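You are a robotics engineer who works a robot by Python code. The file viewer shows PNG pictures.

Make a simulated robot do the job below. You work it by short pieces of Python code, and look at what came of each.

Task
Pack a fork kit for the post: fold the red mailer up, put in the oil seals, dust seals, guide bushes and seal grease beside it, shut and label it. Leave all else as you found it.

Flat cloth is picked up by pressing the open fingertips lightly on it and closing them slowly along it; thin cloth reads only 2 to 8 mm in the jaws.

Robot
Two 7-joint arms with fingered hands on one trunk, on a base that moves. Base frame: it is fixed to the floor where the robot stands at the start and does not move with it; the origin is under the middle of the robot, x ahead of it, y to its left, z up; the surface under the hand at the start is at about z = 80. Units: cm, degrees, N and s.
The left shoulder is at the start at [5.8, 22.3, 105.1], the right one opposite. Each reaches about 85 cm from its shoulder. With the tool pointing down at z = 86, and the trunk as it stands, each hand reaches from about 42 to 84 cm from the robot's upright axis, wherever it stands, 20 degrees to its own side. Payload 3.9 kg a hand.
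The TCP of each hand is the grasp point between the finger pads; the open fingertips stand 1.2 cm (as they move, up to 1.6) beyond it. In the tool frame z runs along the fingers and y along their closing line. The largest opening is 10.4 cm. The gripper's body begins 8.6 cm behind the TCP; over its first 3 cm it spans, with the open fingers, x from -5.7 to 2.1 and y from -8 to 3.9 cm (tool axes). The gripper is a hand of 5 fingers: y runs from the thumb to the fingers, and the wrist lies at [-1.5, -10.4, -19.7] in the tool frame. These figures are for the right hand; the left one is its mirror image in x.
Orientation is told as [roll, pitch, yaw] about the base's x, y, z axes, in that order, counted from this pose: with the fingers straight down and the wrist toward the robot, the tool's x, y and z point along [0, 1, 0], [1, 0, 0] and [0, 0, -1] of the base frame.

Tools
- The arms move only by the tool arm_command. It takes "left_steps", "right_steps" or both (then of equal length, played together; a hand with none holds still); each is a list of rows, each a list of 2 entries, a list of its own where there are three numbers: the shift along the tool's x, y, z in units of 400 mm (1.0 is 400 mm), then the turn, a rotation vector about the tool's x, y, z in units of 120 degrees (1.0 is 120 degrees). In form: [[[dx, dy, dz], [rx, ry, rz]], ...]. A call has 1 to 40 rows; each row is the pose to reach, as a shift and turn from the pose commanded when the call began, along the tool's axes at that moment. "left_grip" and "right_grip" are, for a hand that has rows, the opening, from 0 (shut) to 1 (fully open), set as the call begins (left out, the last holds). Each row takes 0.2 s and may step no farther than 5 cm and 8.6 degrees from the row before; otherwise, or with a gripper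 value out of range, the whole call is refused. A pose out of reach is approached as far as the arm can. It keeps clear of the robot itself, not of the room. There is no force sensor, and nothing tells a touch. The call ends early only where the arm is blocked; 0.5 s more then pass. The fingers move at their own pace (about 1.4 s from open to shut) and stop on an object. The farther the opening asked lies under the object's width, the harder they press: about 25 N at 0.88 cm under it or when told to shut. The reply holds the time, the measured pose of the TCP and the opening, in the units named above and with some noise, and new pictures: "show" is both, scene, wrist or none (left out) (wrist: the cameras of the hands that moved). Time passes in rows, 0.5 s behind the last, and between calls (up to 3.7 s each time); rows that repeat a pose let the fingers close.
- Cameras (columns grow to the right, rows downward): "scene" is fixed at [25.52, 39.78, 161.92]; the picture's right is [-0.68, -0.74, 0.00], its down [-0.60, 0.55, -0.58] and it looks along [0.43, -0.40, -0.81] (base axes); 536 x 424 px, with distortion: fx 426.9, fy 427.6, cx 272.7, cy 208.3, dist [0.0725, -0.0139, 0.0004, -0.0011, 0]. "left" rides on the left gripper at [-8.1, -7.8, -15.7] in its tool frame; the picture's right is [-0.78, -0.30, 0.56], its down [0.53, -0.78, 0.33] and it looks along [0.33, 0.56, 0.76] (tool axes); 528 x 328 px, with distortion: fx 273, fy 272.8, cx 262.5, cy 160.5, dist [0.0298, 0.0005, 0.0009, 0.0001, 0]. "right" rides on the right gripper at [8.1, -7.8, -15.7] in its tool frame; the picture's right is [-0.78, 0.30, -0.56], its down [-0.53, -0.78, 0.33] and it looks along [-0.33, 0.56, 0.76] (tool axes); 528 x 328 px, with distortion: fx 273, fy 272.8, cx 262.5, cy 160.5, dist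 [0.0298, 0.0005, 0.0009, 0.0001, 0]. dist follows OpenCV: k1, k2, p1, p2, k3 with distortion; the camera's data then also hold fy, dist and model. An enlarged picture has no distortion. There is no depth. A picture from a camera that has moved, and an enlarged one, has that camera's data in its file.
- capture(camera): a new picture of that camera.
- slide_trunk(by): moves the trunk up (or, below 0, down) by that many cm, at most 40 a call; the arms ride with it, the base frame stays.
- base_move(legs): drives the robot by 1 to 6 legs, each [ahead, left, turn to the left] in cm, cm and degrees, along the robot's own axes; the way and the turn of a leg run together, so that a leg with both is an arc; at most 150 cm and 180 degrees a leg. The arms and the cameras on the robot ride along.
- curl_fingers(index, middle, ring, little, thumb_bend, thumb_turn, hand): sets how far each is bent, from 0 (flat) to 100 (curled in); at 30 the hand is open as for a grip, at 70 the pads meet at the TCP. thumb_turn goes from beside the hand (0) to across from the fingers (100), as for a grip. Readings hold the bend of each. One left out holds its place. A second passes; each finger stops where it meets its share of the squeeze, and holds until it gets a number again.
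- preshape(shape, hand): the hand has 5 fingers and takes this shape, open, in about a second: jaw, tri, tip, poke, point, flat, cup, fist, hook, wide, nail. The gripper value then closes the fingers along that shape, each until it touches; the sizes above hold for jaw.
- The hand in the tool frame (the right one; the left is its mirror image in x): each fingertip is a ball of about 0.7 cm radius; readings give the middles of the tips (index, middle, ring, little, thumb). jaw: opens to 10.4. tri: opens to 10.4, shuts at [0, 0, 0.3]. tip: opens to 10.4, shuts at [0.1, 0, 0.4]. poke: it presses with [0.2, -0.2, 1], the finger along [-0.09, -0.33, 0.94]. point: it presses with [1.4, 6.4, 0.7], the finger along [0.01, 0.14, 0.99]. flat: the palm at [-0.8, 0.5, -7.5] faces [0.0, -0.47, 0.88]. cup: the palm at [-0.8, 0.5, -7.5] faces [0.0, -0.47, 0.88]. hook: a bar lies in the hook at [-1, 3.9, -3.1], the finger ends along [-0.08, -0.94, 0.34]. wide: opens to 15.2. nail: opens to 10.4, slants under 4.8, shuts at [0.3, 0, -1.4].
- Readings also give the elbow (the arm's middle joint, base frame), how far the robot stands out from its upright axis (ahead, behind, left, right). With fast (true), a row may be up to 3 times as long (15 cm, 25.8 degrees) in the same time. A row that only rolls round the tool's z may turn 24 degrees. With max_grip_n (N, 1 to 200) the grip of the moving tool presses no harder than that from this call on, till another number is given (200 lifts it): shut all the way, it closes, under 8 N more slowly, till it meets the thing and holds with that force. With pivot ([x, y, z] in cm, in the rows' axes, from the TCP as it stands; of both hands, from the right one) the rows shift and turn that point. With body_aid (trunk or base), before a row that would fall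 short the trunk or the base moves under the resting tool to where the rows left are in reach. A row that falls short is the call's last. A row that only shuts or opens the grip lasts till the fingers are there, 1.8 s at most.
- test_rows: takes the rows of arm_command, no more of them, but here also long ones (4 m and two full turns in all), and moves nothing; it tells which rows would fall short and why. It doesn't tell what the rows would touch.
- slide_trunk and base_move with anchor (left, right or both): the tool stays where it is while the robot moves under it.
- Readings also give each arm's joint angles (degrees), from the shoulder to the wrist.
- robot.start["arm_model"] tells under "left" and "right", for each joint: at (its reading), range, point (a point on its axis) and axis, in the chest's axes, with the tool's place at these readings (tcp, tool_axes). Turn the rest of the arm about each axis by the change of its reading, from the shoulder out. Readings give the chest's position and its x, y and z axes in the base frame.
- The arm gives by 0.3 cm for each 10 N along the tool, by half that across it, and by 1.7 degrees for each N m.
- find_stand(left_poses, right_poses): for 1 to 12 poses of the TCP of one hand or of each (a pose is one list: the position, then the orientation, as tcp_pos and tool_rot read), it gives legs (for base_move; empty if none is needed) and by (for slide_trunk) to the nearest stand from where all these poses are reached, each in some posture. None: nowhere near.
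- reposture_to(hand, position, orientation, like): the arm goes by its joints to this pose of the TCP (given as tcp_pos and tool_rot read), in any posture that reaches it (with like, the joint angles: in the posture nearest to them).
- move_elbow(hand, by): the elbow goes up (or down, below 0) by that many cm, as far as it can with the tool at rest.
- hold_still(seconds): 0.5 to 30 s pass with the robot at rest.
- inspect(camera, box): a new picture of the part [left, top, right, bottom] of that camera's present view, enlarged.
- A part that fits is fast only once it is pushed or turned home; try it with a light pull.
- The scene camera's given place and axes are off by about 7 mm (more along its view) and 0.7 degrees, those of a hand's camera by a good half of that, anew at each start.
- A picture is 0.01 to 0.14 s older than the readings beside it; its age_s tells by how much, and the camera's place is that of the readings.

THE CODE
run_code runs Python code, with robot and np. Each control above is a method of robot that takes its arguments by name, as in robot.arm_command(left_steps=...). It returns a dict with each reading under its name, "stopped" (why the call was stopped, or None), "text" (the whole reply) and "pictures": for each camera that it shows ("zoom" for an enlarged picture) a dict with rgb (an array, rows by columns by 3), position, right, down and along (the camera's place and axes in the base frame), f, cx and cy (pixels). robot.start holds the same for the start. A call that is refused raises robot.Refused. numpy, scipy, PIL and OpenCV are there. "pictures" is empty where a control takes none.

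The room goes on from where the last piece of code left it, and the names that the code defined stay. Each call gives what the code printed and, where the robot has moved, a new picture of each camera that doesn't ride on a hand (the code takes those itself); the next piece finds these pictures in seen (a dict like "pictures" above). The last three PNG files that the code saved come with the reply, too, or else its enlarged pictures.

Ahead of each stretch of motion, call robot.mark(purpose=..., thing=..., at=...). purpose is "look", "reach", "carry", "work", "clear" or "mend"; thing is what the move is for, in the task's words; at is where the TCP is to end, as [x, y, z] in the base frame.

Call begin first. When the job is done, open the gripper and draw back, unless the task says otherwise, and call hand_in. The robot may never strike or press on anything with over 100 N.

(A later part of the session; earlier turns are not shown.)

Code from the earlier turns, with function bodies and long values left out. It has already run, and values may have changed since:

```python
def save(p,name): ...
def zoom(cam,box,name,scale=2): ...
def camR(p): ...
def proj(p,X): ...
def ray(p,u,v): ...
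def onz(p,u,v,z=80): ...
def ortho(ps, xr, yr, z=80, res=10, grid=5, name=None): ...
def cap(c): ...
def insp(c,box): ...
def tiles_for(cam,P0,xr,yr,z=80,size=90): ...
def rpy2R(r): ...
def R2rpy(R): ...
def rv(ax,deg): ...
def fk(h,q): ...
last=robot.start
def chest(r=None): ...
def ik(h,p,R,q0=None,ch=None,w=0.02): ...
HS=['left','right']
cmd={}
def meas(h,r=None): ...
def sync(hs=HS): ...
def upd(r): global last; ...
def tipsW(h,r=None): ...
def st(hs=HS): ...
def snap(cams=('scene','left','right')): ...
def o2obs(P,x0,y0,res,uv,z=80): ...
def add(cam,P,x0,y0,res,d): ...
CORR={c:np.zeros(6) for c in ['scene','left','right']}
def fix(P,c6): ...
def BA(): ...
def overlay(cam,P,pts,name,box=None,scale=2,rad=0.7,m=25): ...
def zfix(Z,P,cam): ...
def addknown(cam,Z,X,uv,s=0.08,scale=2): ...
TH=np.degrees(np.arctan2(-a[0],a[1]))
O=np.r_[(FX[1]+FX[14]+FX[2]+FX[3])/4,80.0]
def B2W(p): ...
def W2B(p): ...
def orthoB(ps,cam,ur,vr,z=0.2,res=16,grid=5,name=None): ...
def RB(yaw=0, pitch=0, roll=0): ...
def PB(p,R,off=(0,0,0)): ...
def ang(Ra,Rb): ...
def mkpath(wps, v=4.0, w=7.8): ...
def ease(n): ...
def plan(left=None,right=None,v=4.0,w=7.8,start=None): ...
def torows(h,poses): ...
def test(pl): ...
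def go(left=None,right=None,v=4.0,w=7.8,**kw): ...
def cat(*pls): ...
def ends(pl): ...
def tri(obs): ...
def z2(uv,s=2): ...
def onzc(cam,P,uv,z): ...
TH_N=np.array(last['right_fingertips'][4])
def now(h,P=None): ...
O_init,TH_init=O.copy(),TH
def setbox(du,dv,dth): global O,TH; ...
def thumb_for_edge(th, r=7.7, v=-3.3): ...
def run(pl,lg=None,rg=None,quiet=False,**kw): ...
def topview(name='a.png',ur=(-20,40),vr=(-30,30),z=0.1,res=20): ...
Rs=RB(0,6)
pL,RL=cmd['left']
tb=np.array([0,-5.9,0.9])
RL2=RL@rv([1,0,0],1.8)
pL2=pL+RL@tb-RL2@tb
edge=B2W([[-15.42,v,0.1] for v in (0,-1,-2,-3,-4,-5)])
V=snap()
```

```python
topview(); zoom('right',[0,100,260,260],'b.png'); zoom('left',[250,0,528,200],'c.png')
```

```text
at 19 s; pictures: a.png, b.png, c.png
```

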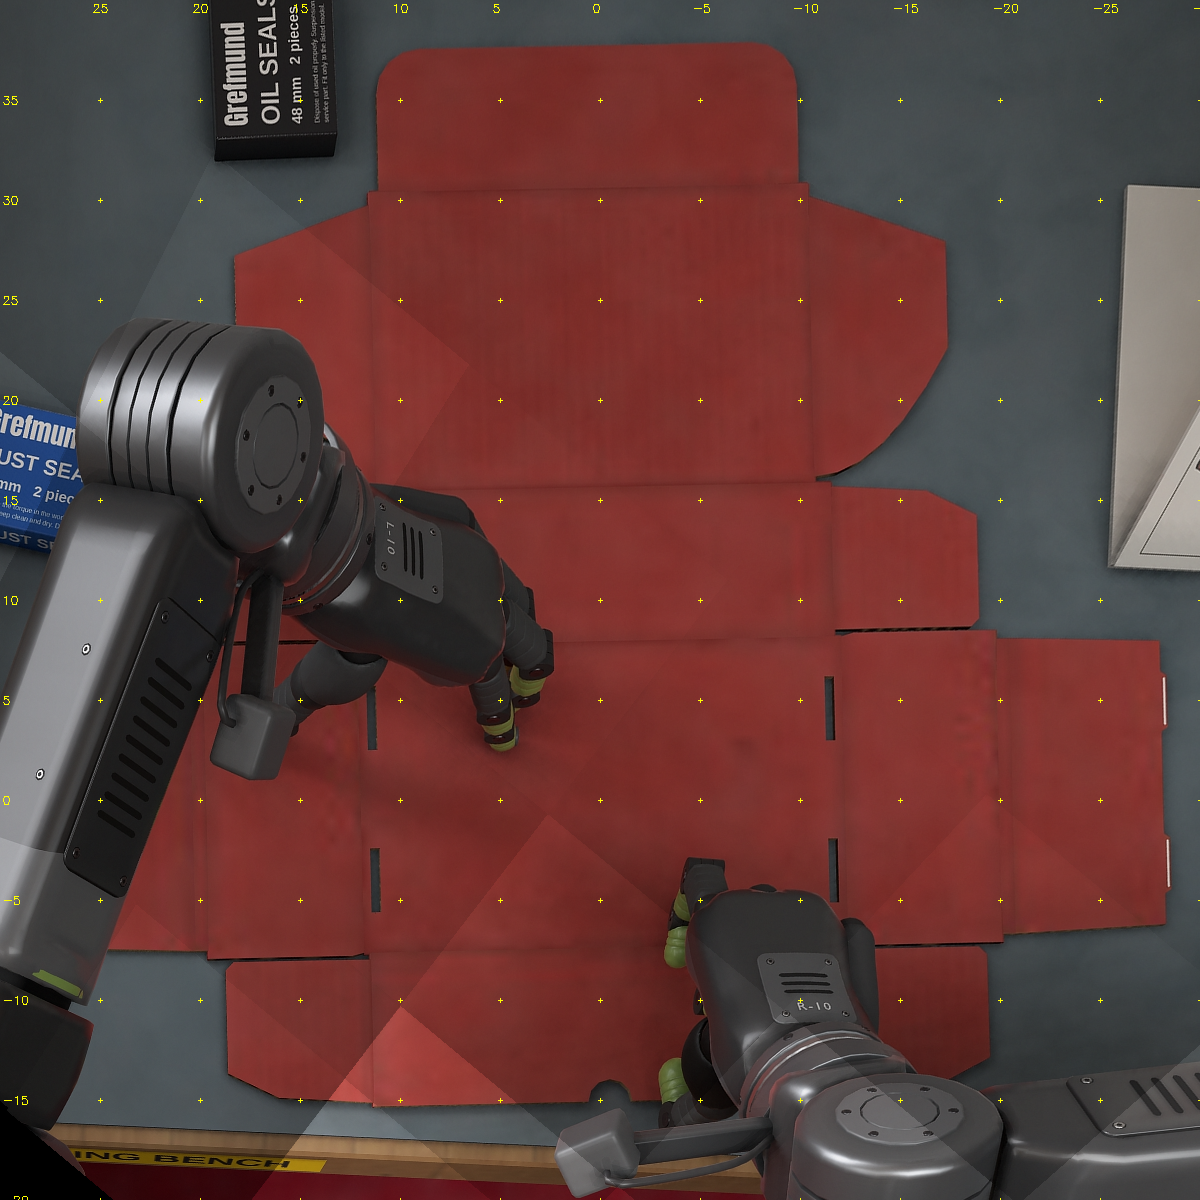

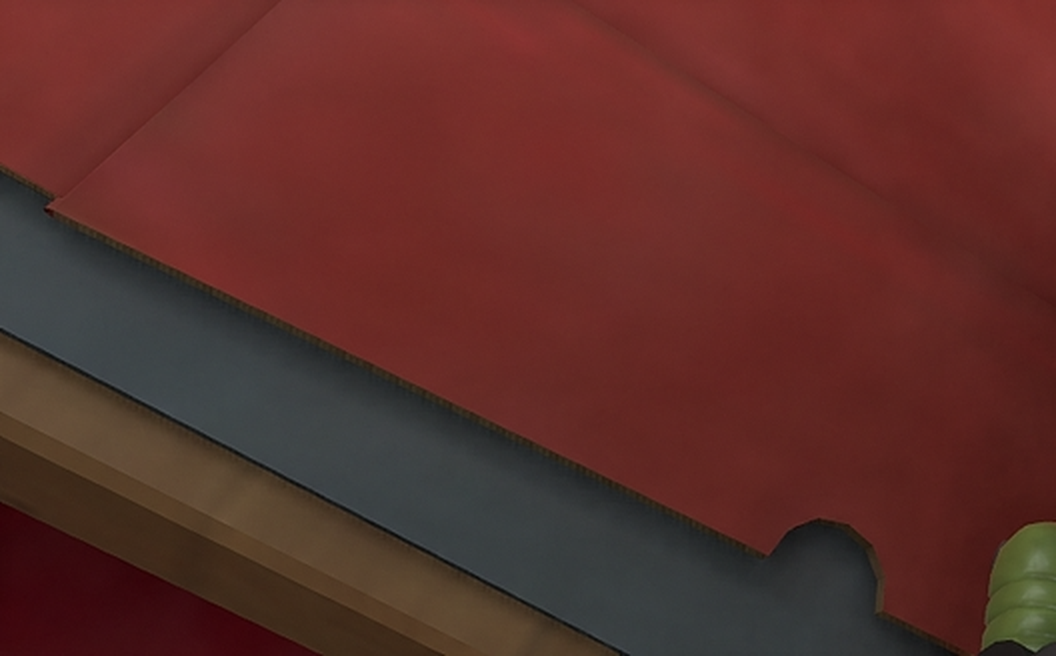

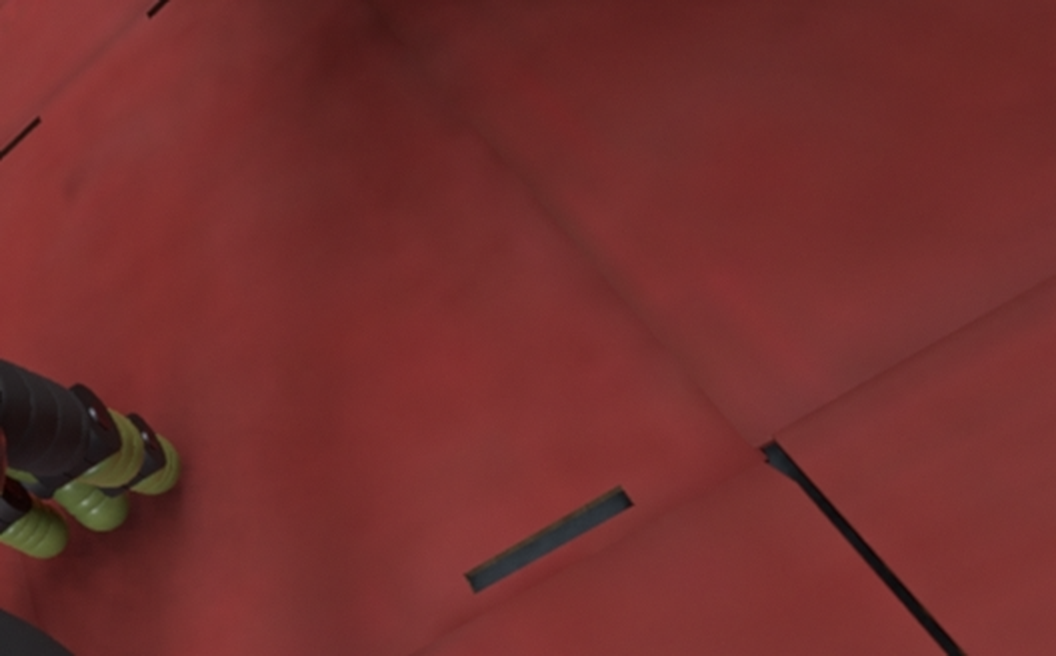

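```python
setbox(0.31,-0.13,1.2)
def about(pose,c,ax,deg,shift=(0,0,0)):
    Q=rv(ax,deg); return (np.asarray(c)+Q@(pose[0]-c)+np.asarray(shift,float),Q@pose[1])
dth=TH_init-TH
tgt=about(cmd['left'],O,[0,0,1],dth,[0,0,0.25]); 
tgt=(tgt[0],tgt[1]@rv([1,0,0],-0.5))
robot.mark(purpose='carry',thing='red mailer',at=(tgt[0]+rv([0,0,1],TH_init)@[-15,0,0]).tolist())
r=go(left=[tgt],v=0.4,w=1.5)
setbox(0,0,dth)
topview(res=15);
```

```text
box [61.06 12.68 80.  ] -1.3872301570751293
left [64.8  23.42 81.6 ] [  0.5  -0.2 -95. ] err [0.26 0.04 0.64] open 10.37 q [ 79.  22. -46.  52.  86. -90. -68.]
box [61.06 12.68 80.  ] -5.58723015707513
at 20 s; pictures: scene, a.png
```

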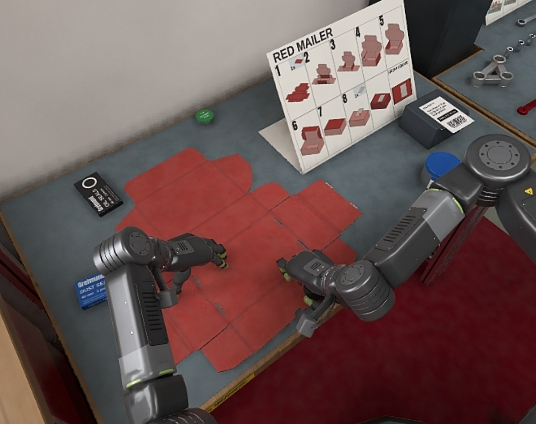

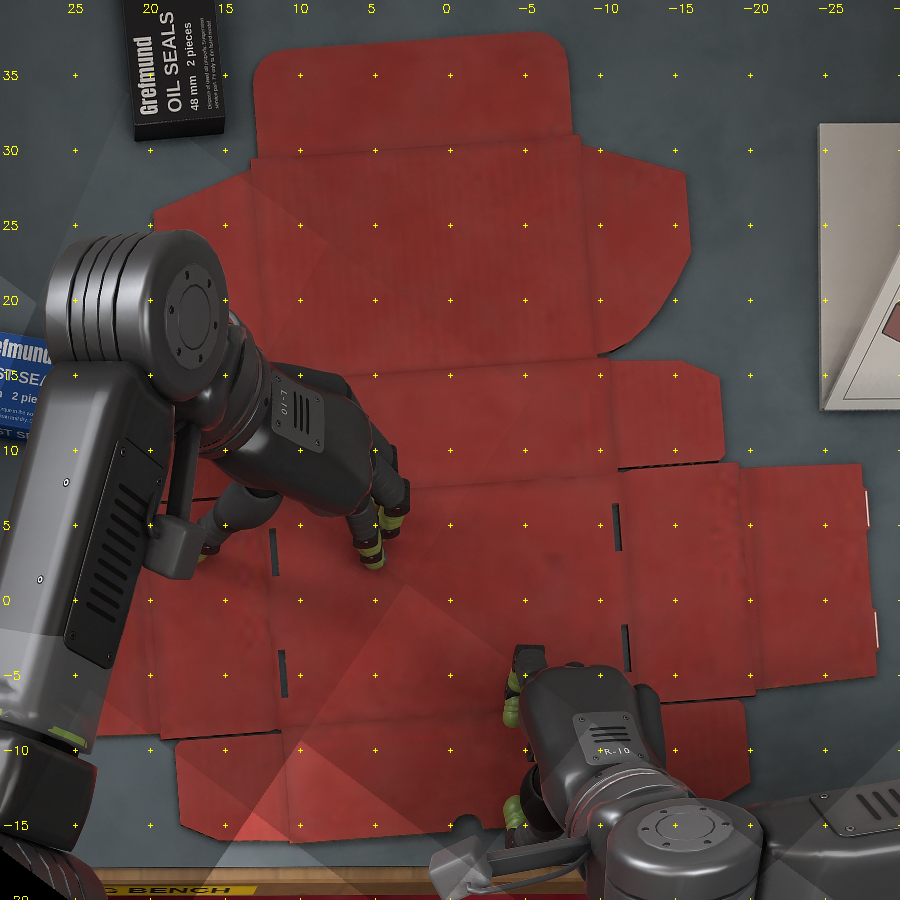

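```python
setbox(0,0,-dth)
robot.mark(purpose='mend',thing='red mailer',at=B2W([2.5,9,-0.5]).tolist())
r=upd(robot.preshape(shape='wide',hand='left')); st(['left']); print(last['left_fingertips'],last['left_bend']); print(W2B(tipsW('left')))
V=snap()
Zb=overlay('left',V['left'],tipsW('left')[[0,1,2]],'a.png',m=40)
Zc=overlay('scene',V['scene'],tipsW('left'),'b.png',m=25)
```

```text
box [61.06 12.68 80.  ] -1.3872301570751295
left [64.76 23.5  81.09] [  0.3   0.9 -95.1] err [0.22 0.12 0.13] open 15.03 q [ 79.  22. -47.  52.  86. -90. -68.]
[[-0.67, 8.19, -1.42], [1.15, 8.07, -1.11], [2.79, 7.92, -1.25], [4.44, 7.32, -3.17], [-0.12, -8.29, -1.42]] [15.0, 17.0, 16.0, 6.0, 0.0, 100.0]
[[ 2.23  2.76  2.38]
 [ 4.05  2.76  2.08]
 [ 5.7   2.8   2.23]
 [ 7.37  3.27  4.17]
 [ 3.84 19.16  2.64]]
at 21 s; pictures: scene, a.png, b.png
```

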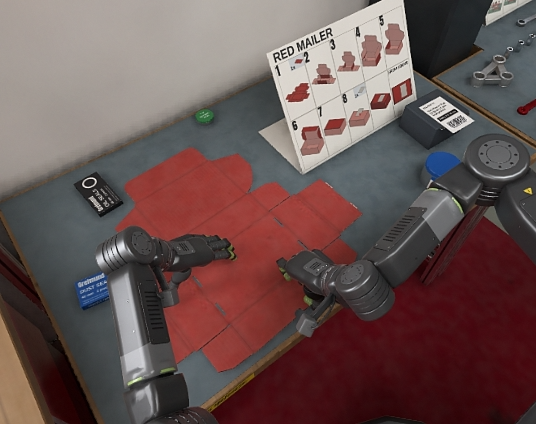

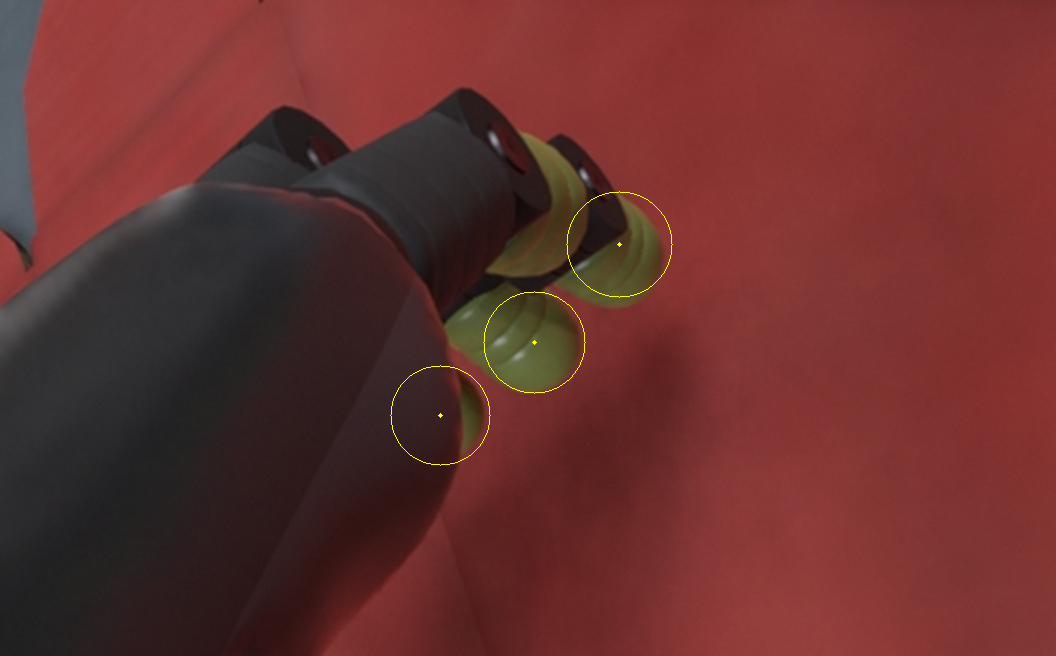

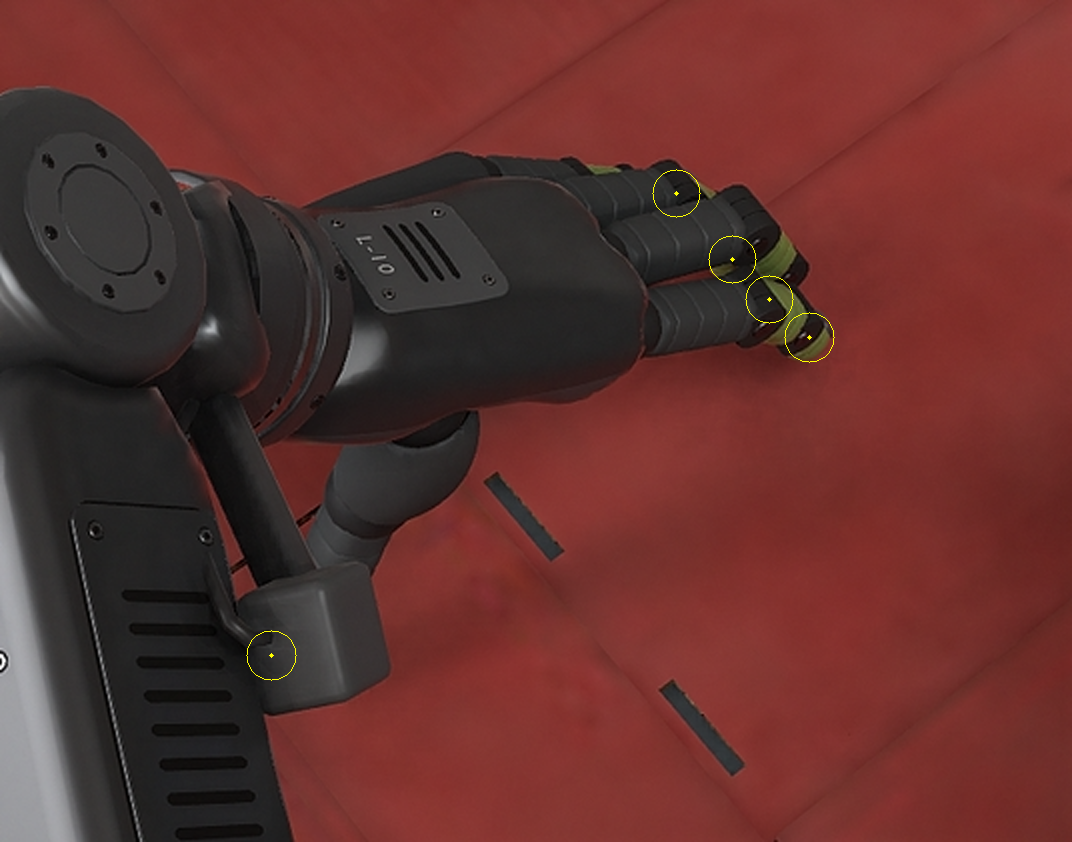

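```python
p,R=meas('left')
for nm,a,b in [('pip',(507,148),(762,322)),('dip',(587,180),(805,334)),('tip',(615,255),(812,342))]:
    X,e=tri([('left',Zb,z2(a)),('scene',Zc,z2(b))]); print(nm,R.T@(X-p),e)
    o,w=ray(fix(Zb,CORR['left']),*z2(a)); o=R.T@(o-p); w=R.T@w; xs=-1.4 if nm!='tip' else -0.67; print('  plane',o+w*(xs-o[0])/w[0])
print(now('left')[0]-cmd['left'][0])
zoom('left',[200,90,290,170],'a.png')
zoom('left',[230,230,330,328],'b.png')
```

```text
pip [-1.45  6.42 -5.07] [0.09, 0.09]
  plane [-1.4   6.74 -4.79]
dip [-1.28  7.72 -2.96] [0.0, 0.0]
  plane [-1.4   7.43 -3.21]
tip [-0.61  8.22 -1.25] [0.12, 0.12]
  plane [-0.67  7.84 -1.65]
[ 0.32 -0.11  0.09]
at 21 s; pictures: a.png, b.png
```

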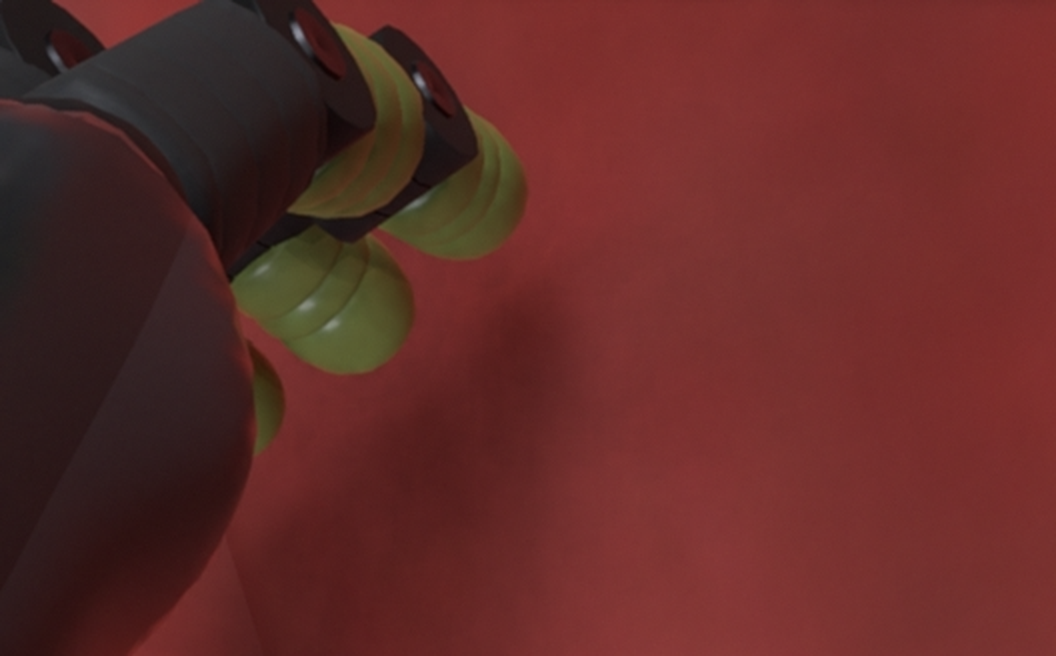

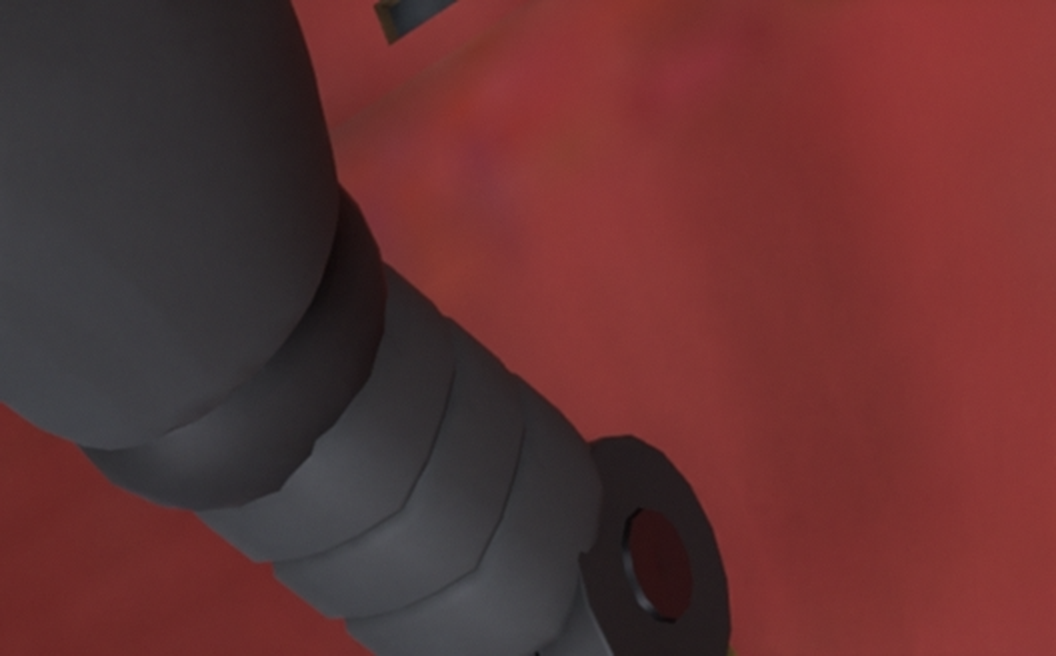

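```python
cmd['left']=(cmd['left'][0]+np.array([0.27,0.05,0.1]),cmd['left'][1])
r=upd(robot.curl_fingers(index=7,middle=10,ring=9,little=0,hand='left')); print(last['left_fingertips'],last['left_bend']); print(W2B(tipsW('left')))
V=snap()
Zc=overlay('scene',V['scene'],tipsW('left'),'b.png',m=25)
```

```text
[[-1.1, 8.96, -1.57], [1.12, 9.22, -0.76], [3.12, 8.63, -1.53], [5.34, 7.64, -3.77], [-0.03, -8.27, -1.52]] [7.0, 10.0, 9.0, 0.0, 0.0, 100.0]
[[ 1.53  1.91  2.39]
 [ 3.73  1.52  1.58]
 [ 5.76  1.96  2.38]
 [ 8.03  2.77  4.64]
 [ 3.71 19.03  2.64]]
at 23 s; pictures: scene, b.png
```

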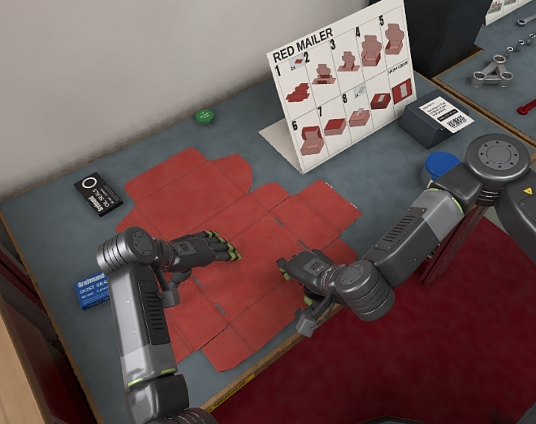

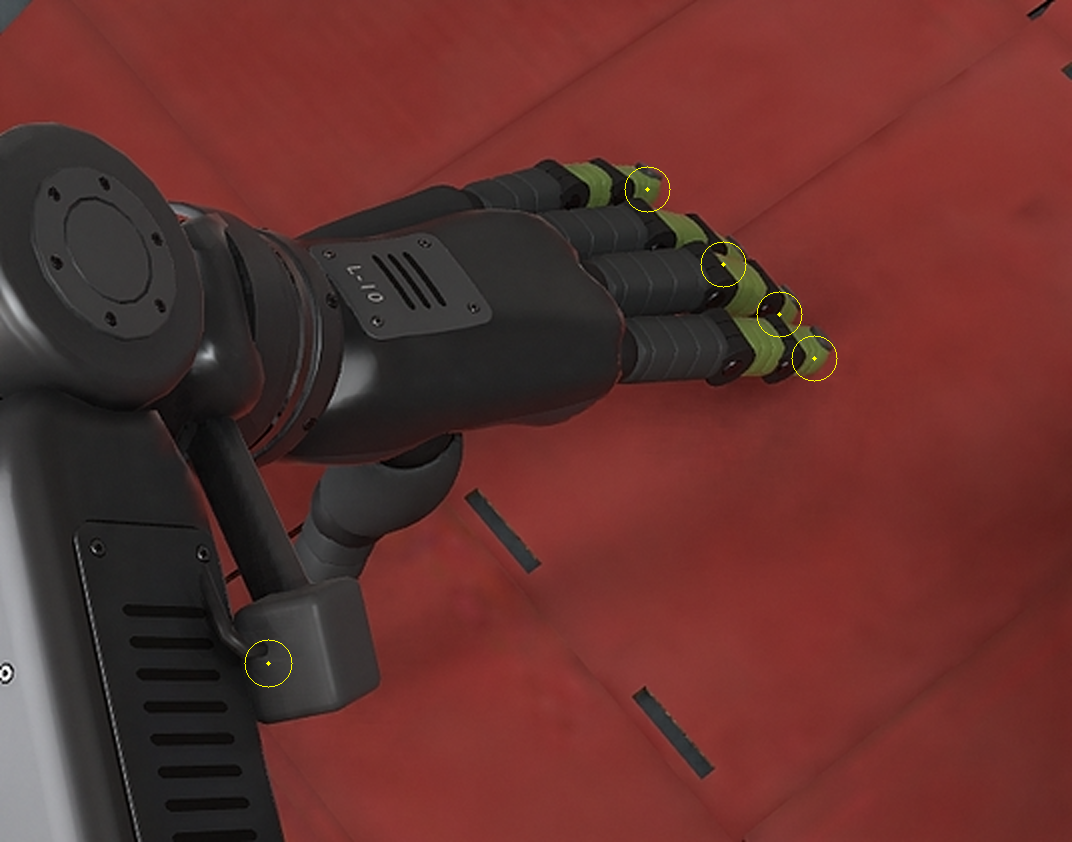

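```python
Rh=RB(-93.6,1.5)
robot.mark(purpose='carry',thing='red mailer',at=B2W([3,10.8,-0.6]).tolist())
pl=plan(left=[PB([3,10.8,-0.6],Rh)],v=0.7)
tgt=about(pl['left'][-1],O,[0,0,1],dth)
pl=cat(pl,plan(left=[tgt],v=0.4,w=1.5,start=ends(pl)))
r=run(pl); print(last['left_fingertips']); 
setbox(0,0,dth); print(W2B(tipsW('left')))
topview(res=15);
```

```text
left [65.14 23.23 79.75] [  0.3  -2.4 -98.4] err [0.04 0.09 0.35] open 15.85 q [ 79.  19. -45.  44.  88. -90. -76.]
[[-1.1, 8.96, -1.57], [0.88, 9.22, -0.72], [3.12, 8.63, -1.53], [5.34, 7.64, -3.77], [-0.42, -8.4, -1.55]]
box [61.06 12.68 80.  ] -5.58723015707513
[[ 1.49  2.08  1.69]
 [ 3.46  1.68  0.86]
 [ 5.72  2.2   1.66]
 [ 7.98  3.17  3.86]
 [ 3.02 19.37  0.94]]
at 24 s; pictures: scene, a.png
```

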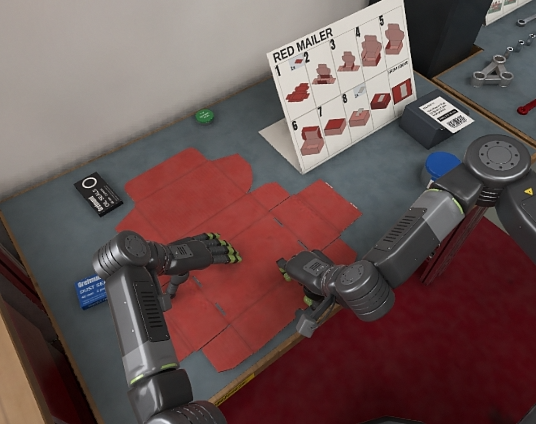

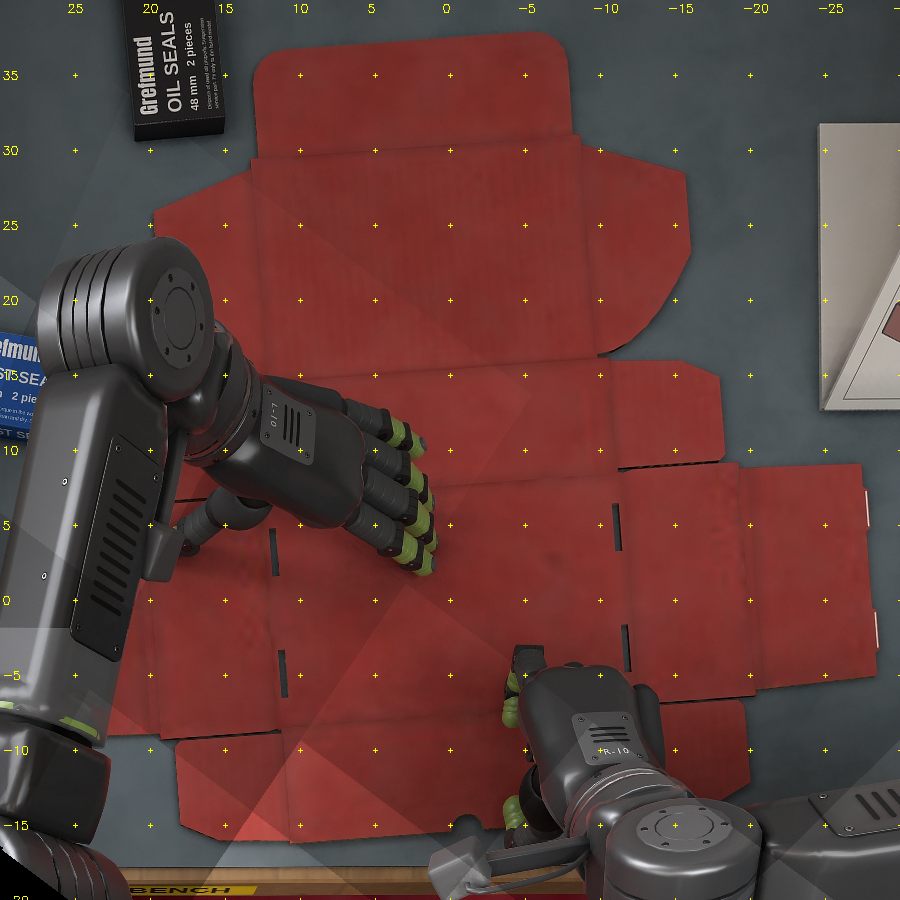

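```python
IX_N={'right':np.array([0.04,2.81,-1.39]),'left':np.array([-0.04,2.81,-1.39])}
THN={'right':np.array([0.18,-2.84,-1.53]),'left':np.array([-0.18,-2.84,-1.53])}
Rk=RB(0,-6)
robot.mark(purpose='reach',thing='red mailer',at=PB([10.7,-21.5,0.6],Rk,IX_N['right'])[0].tolist())
pl=plan(left=[PB([3.5,13,4],RB(-80)),PB([7.8,23,4.5],Rk,IX_N['left'])],right=[PB([-2,-13,6],RB(0,0),IX_N['right']),PB([10.7,-21.5,3.5],Rk,IX_N['right'])])
test(pl)
r=run(pl)
upd(robot.preshape(shape='nail',hand='left'))
r=go(left=[PB([8.0,23,2.0],Rk,IX_N['left'])],right=[PB([10.7,-21.5,2.0],Rk,IX_N['right'])],v=1.0,lg=0.40)
print(last['left_fingertips'],W2B(tipsW('left')[[0,4]]),W2B(tipsW('right')[[0,4]]))
V=snap()
Za=overlay('left',V['left'],tipsW('left')[[0,4]],'a.png',m=50,rad=0.0)
Zb=overlay('right',V['right'],tipsW('right')[[0,4]],'b.png',m=50,rad=0.0)
```

```text
every row is in reach
left fingertips at the last pose, as now bent (base frame): [[76.9, 33.2, 83.9], [77.3, 35.2, 83.0], [77.1, 37.4, 83.8], [76.4, 39.7, 86.1], [59.8, 35.6, 85.6]]
right fingertips at the last pose, as now bent (base frame): [[69.5, -9.7, 83.5], [66.5, -10.4, 87.1], [66.2, -12.0, 87.9], [66.0, -13.1, 88.6], [63.8, -9.1, 84.1]]
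left [68.02 35.25 83.28] [-0.1  6.  -5.9] err [-0.12  0.11 -0.13] open 15.84 q [ 73.  38. -47.  79.  49. -82.  27.]
right [66.53 -9.53 82.22] [ 0.2  6.  -5.5] err [-0.16 -0.02 -0.19] open 4.27 q [ 101.   30.  -98.   71. -109.   62. -132.]
left [68.2  35.13 80.69] [-0.1  6.  -6. ] err [-0.14  0.01 -0.22] open 4.18 q [ 71.  37. -47.  78.  48. -79.  26.]
right [66.59 -9.5  80.71] [ 0.2  5.9 -5.6] err [-0.1   0.01 -0.2 ] open 4.27 q [ 100.   30.  -98.   71. -110.   60. -132.]
[[-0.13, 2.83, -1.4], [0.9, -0.41, -4.78], [2.54, -0.62, -5.39], [3.66, -0.81, -6.15], [-0.08, -2.83, -1.5]] [[ 7.88 22.89  1.79]
 [ 2.26 22.98  2.48]] [[ 10.6  -21.5    1.8 ]
 [  4.89 -21.43   2.45]]
at 30 s; pictures: scene, a.png, b.png
```

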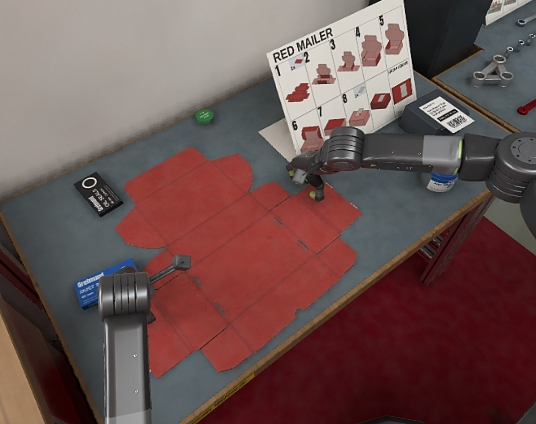

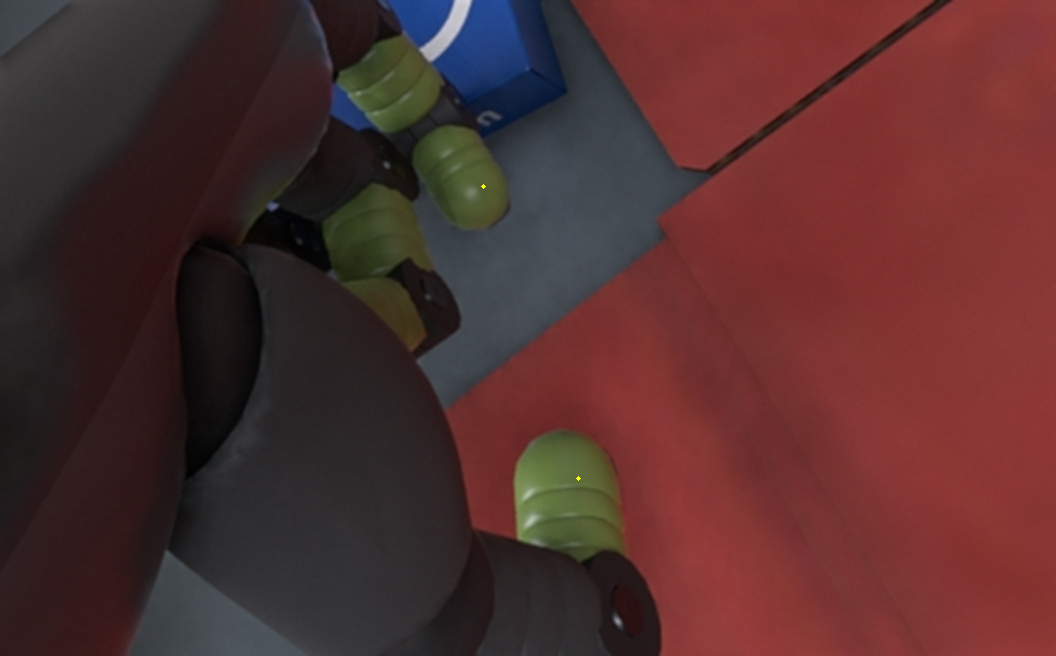

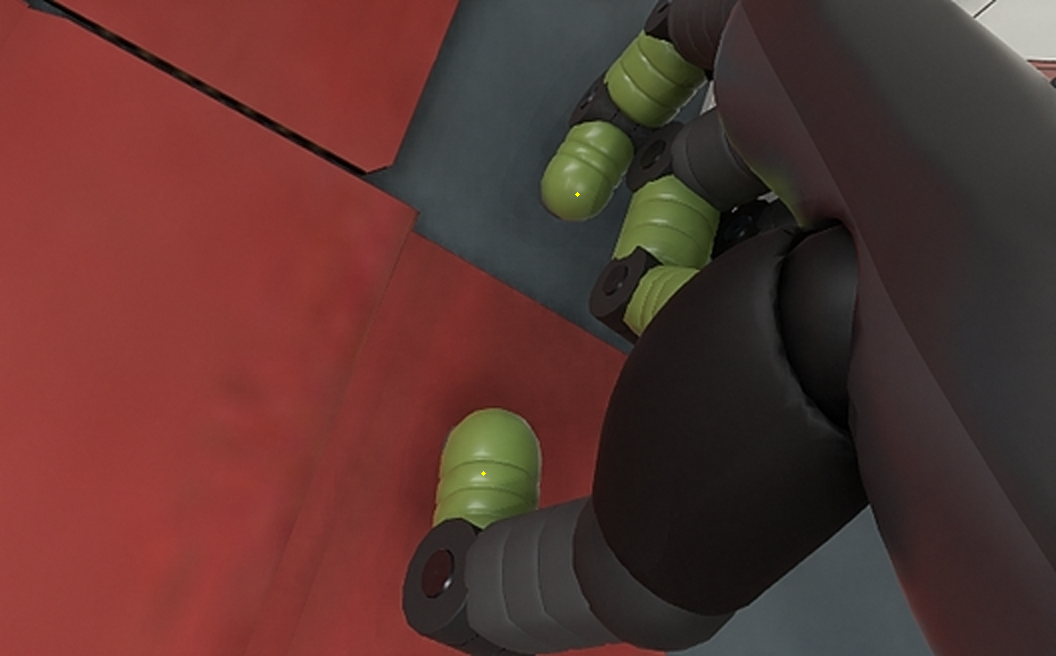

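```python
robot.mark(purpose='carry',thing='red mailer',at=PB([6.9,-21.5,0.7],Rk,IX_N['right'])[0].tolist())
pl=plan(left=[PB([7.2,23,1.6],Rk,IX_N['left']),PB([7.1,23,0.7],Rk,IX_N['left'])],right=[PB([10.6,-21.5,0.7],Rk,IX_N['right'])],v=0.7)
pl=cat(pl,plan(left=[PB([6.5,23,0.7],Rk,IX_N['left'])],right=[PB([6.5,-21.5,0.7],Rk,IX_N['right'])],v=0.9,start=ends(pl)))
r=run(pl)
print(W2B(tipsW('left')[[0,4]]),W2B(tipsW('right')[[0,4]]))
V=snap()
Za=overlay('left',V['left'],tipsW('left')[[0,4]],'a.png',m=50,rad=0.0)
Zb=overlay('right',V['right'],tipsW('right')[[0,4]],'b.png',m=50,rad=0.0)
topview('c.png',res=15);
```

```text
left [66.68 35.3  79.61] [-0.1  5.6 -6.2] err [-0.17  0.04 -0.  ] open 4.13 q [ 68.  39. -47.  82.  47. -79.  28.]
right [62.47 -9.09 79.56] [ 0.2  5.8 -5.6] err [-0.04  0.02 -0.05] open 4.2 q [ 100.   36.  -99.   84. -115.   61. -123.]
[[ 6.34 22.9   0.73]
 [ 0.72 23.01  1.38]] [[  6.46 -21.49   0.66]
 [  0.74 -21.42   1.3 ]]
at 32 s; pictures: scene, a.png, b.png, c.png
```

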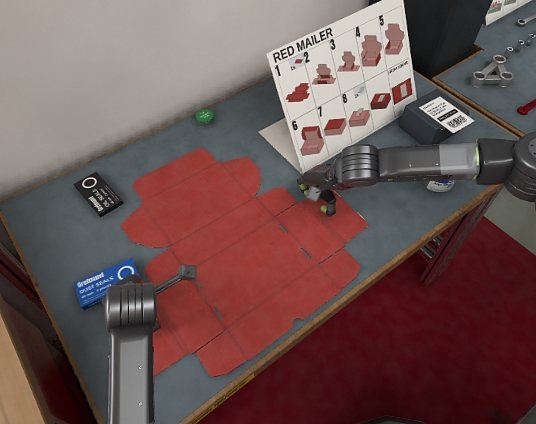

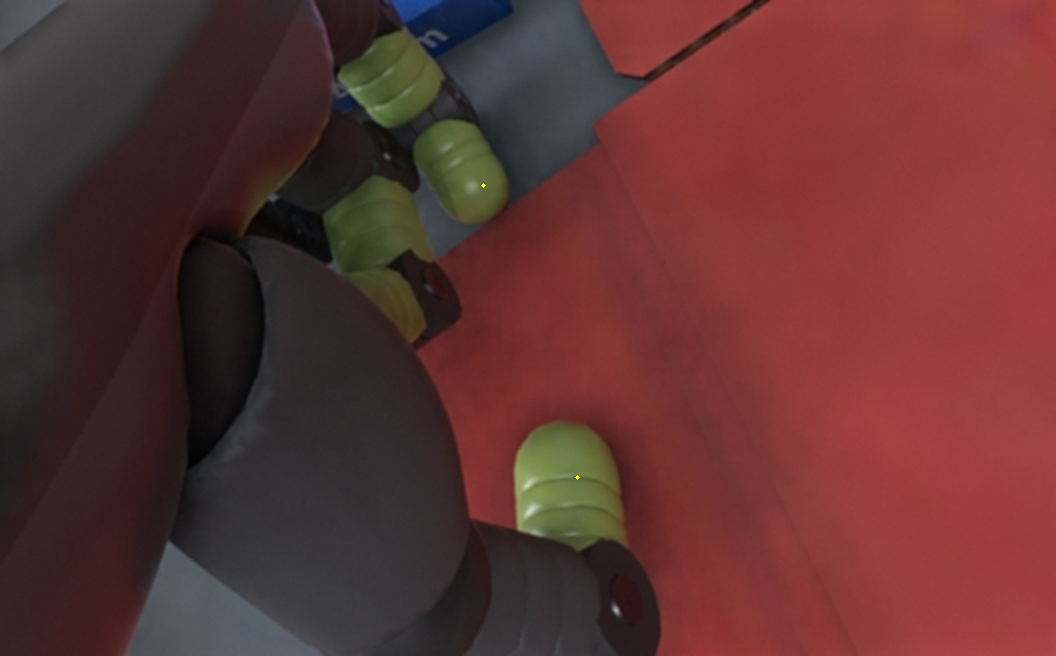

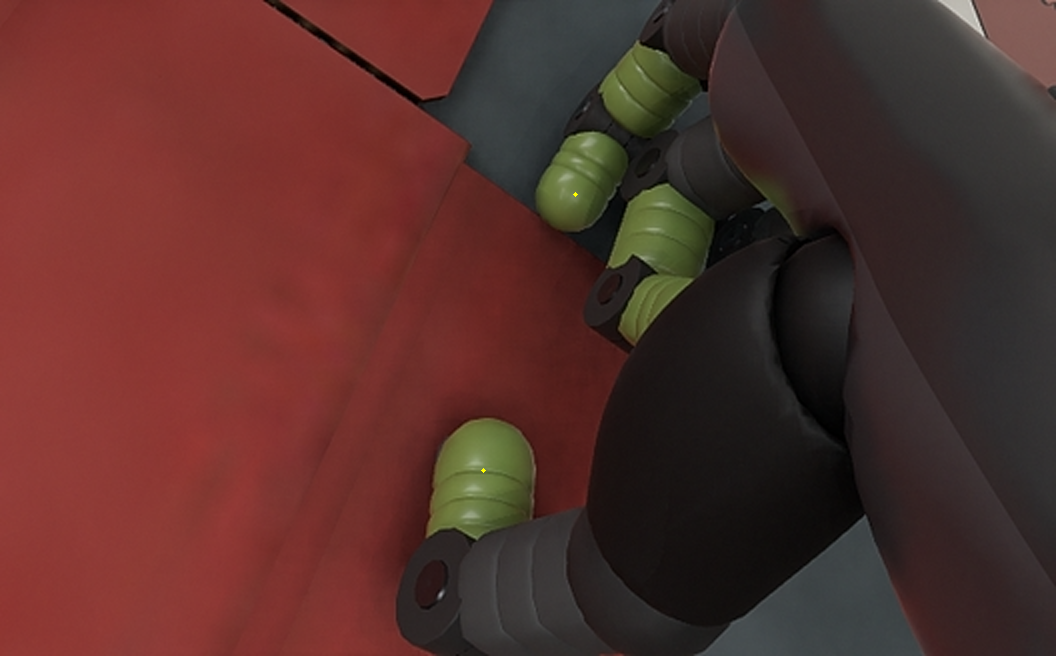

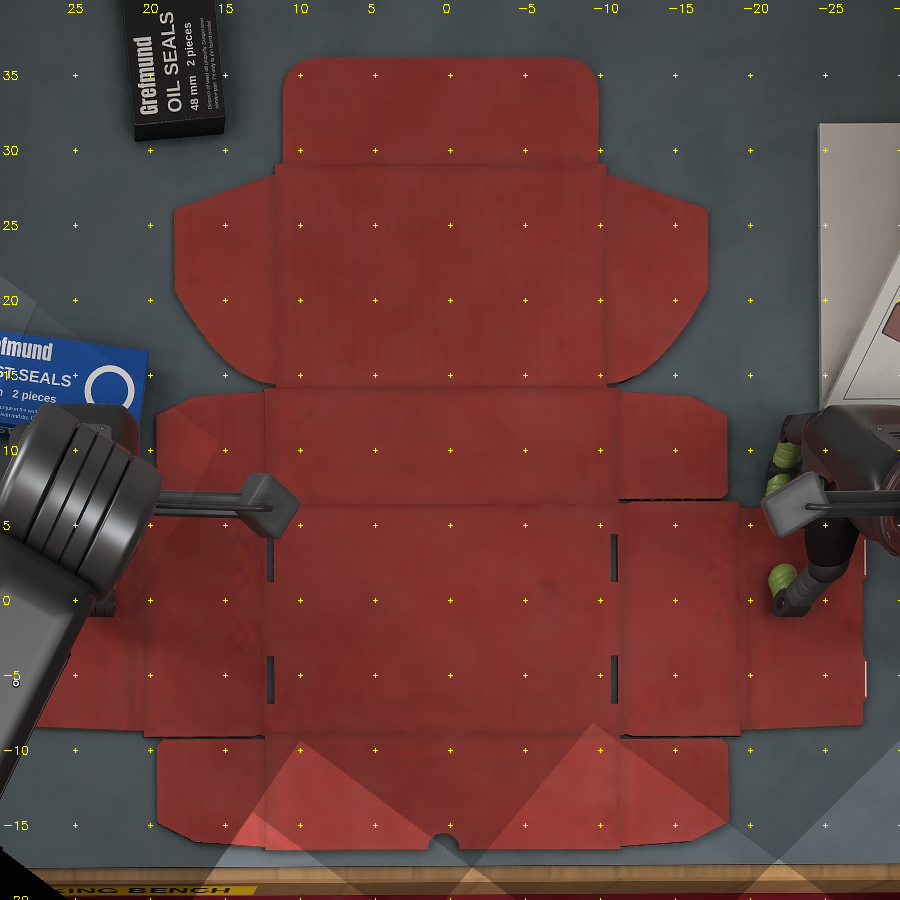

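```python
setbox(-1.25,0.55,0)
def bmove(legs,**kw):
    x0,y0,h0=last['robot x, y, heading']
    r=upd(robot.base_move(legs=legs,**kw)); x1,y1,h1=last['robot x, y, heading']
    Q=rv([0,0,1],h1-h0)
    for h in HS:
        if kw.get('anchor') in (h,'both'): continue
        cmd[h]=(np.array([x1,y1,0])+Q@(cmd[h][0]-np.array([x0,y0,0])),Q@cmd[h][1])
    print('base',last['robot x, y, heading']); st(); return r
robot.mark(purpose='carry',thing='red mailer',at=(cmd['right'][0]+rv([0,0,1],TH)@[-13.8,0,0]).tolist())
r=bmove([[-13.8,0,0]])
setbox(-13.8,0,0)
topview('c.png',res=20);
V=snap(); save(V['right'],'a.png'); save(V['left'],'b.png')
```

```text
box [59.87 13.35 80.  ] -5.58723015707513
base [-13.32, 15.54, -5.6]
left [52.82 36.84 79.57] [-0.1  5.7 -6.1] err [-0.01  0.51 -0.04] open 4.14 q [ 68.  39. -47.  82.  47. -79.  28.]
right [48.42 -7.73 79.59] [ 0.1  5.9 -5.6] err [ 0.    0.3  -0.02] open 4.22 q [ 100.   36.  -99.   84. -115.   61. -123.]
box [46.14 14.69 80.  ] -5.58723015707513
at 34 s; pictures: scene, c.png, a.png, b.png
```

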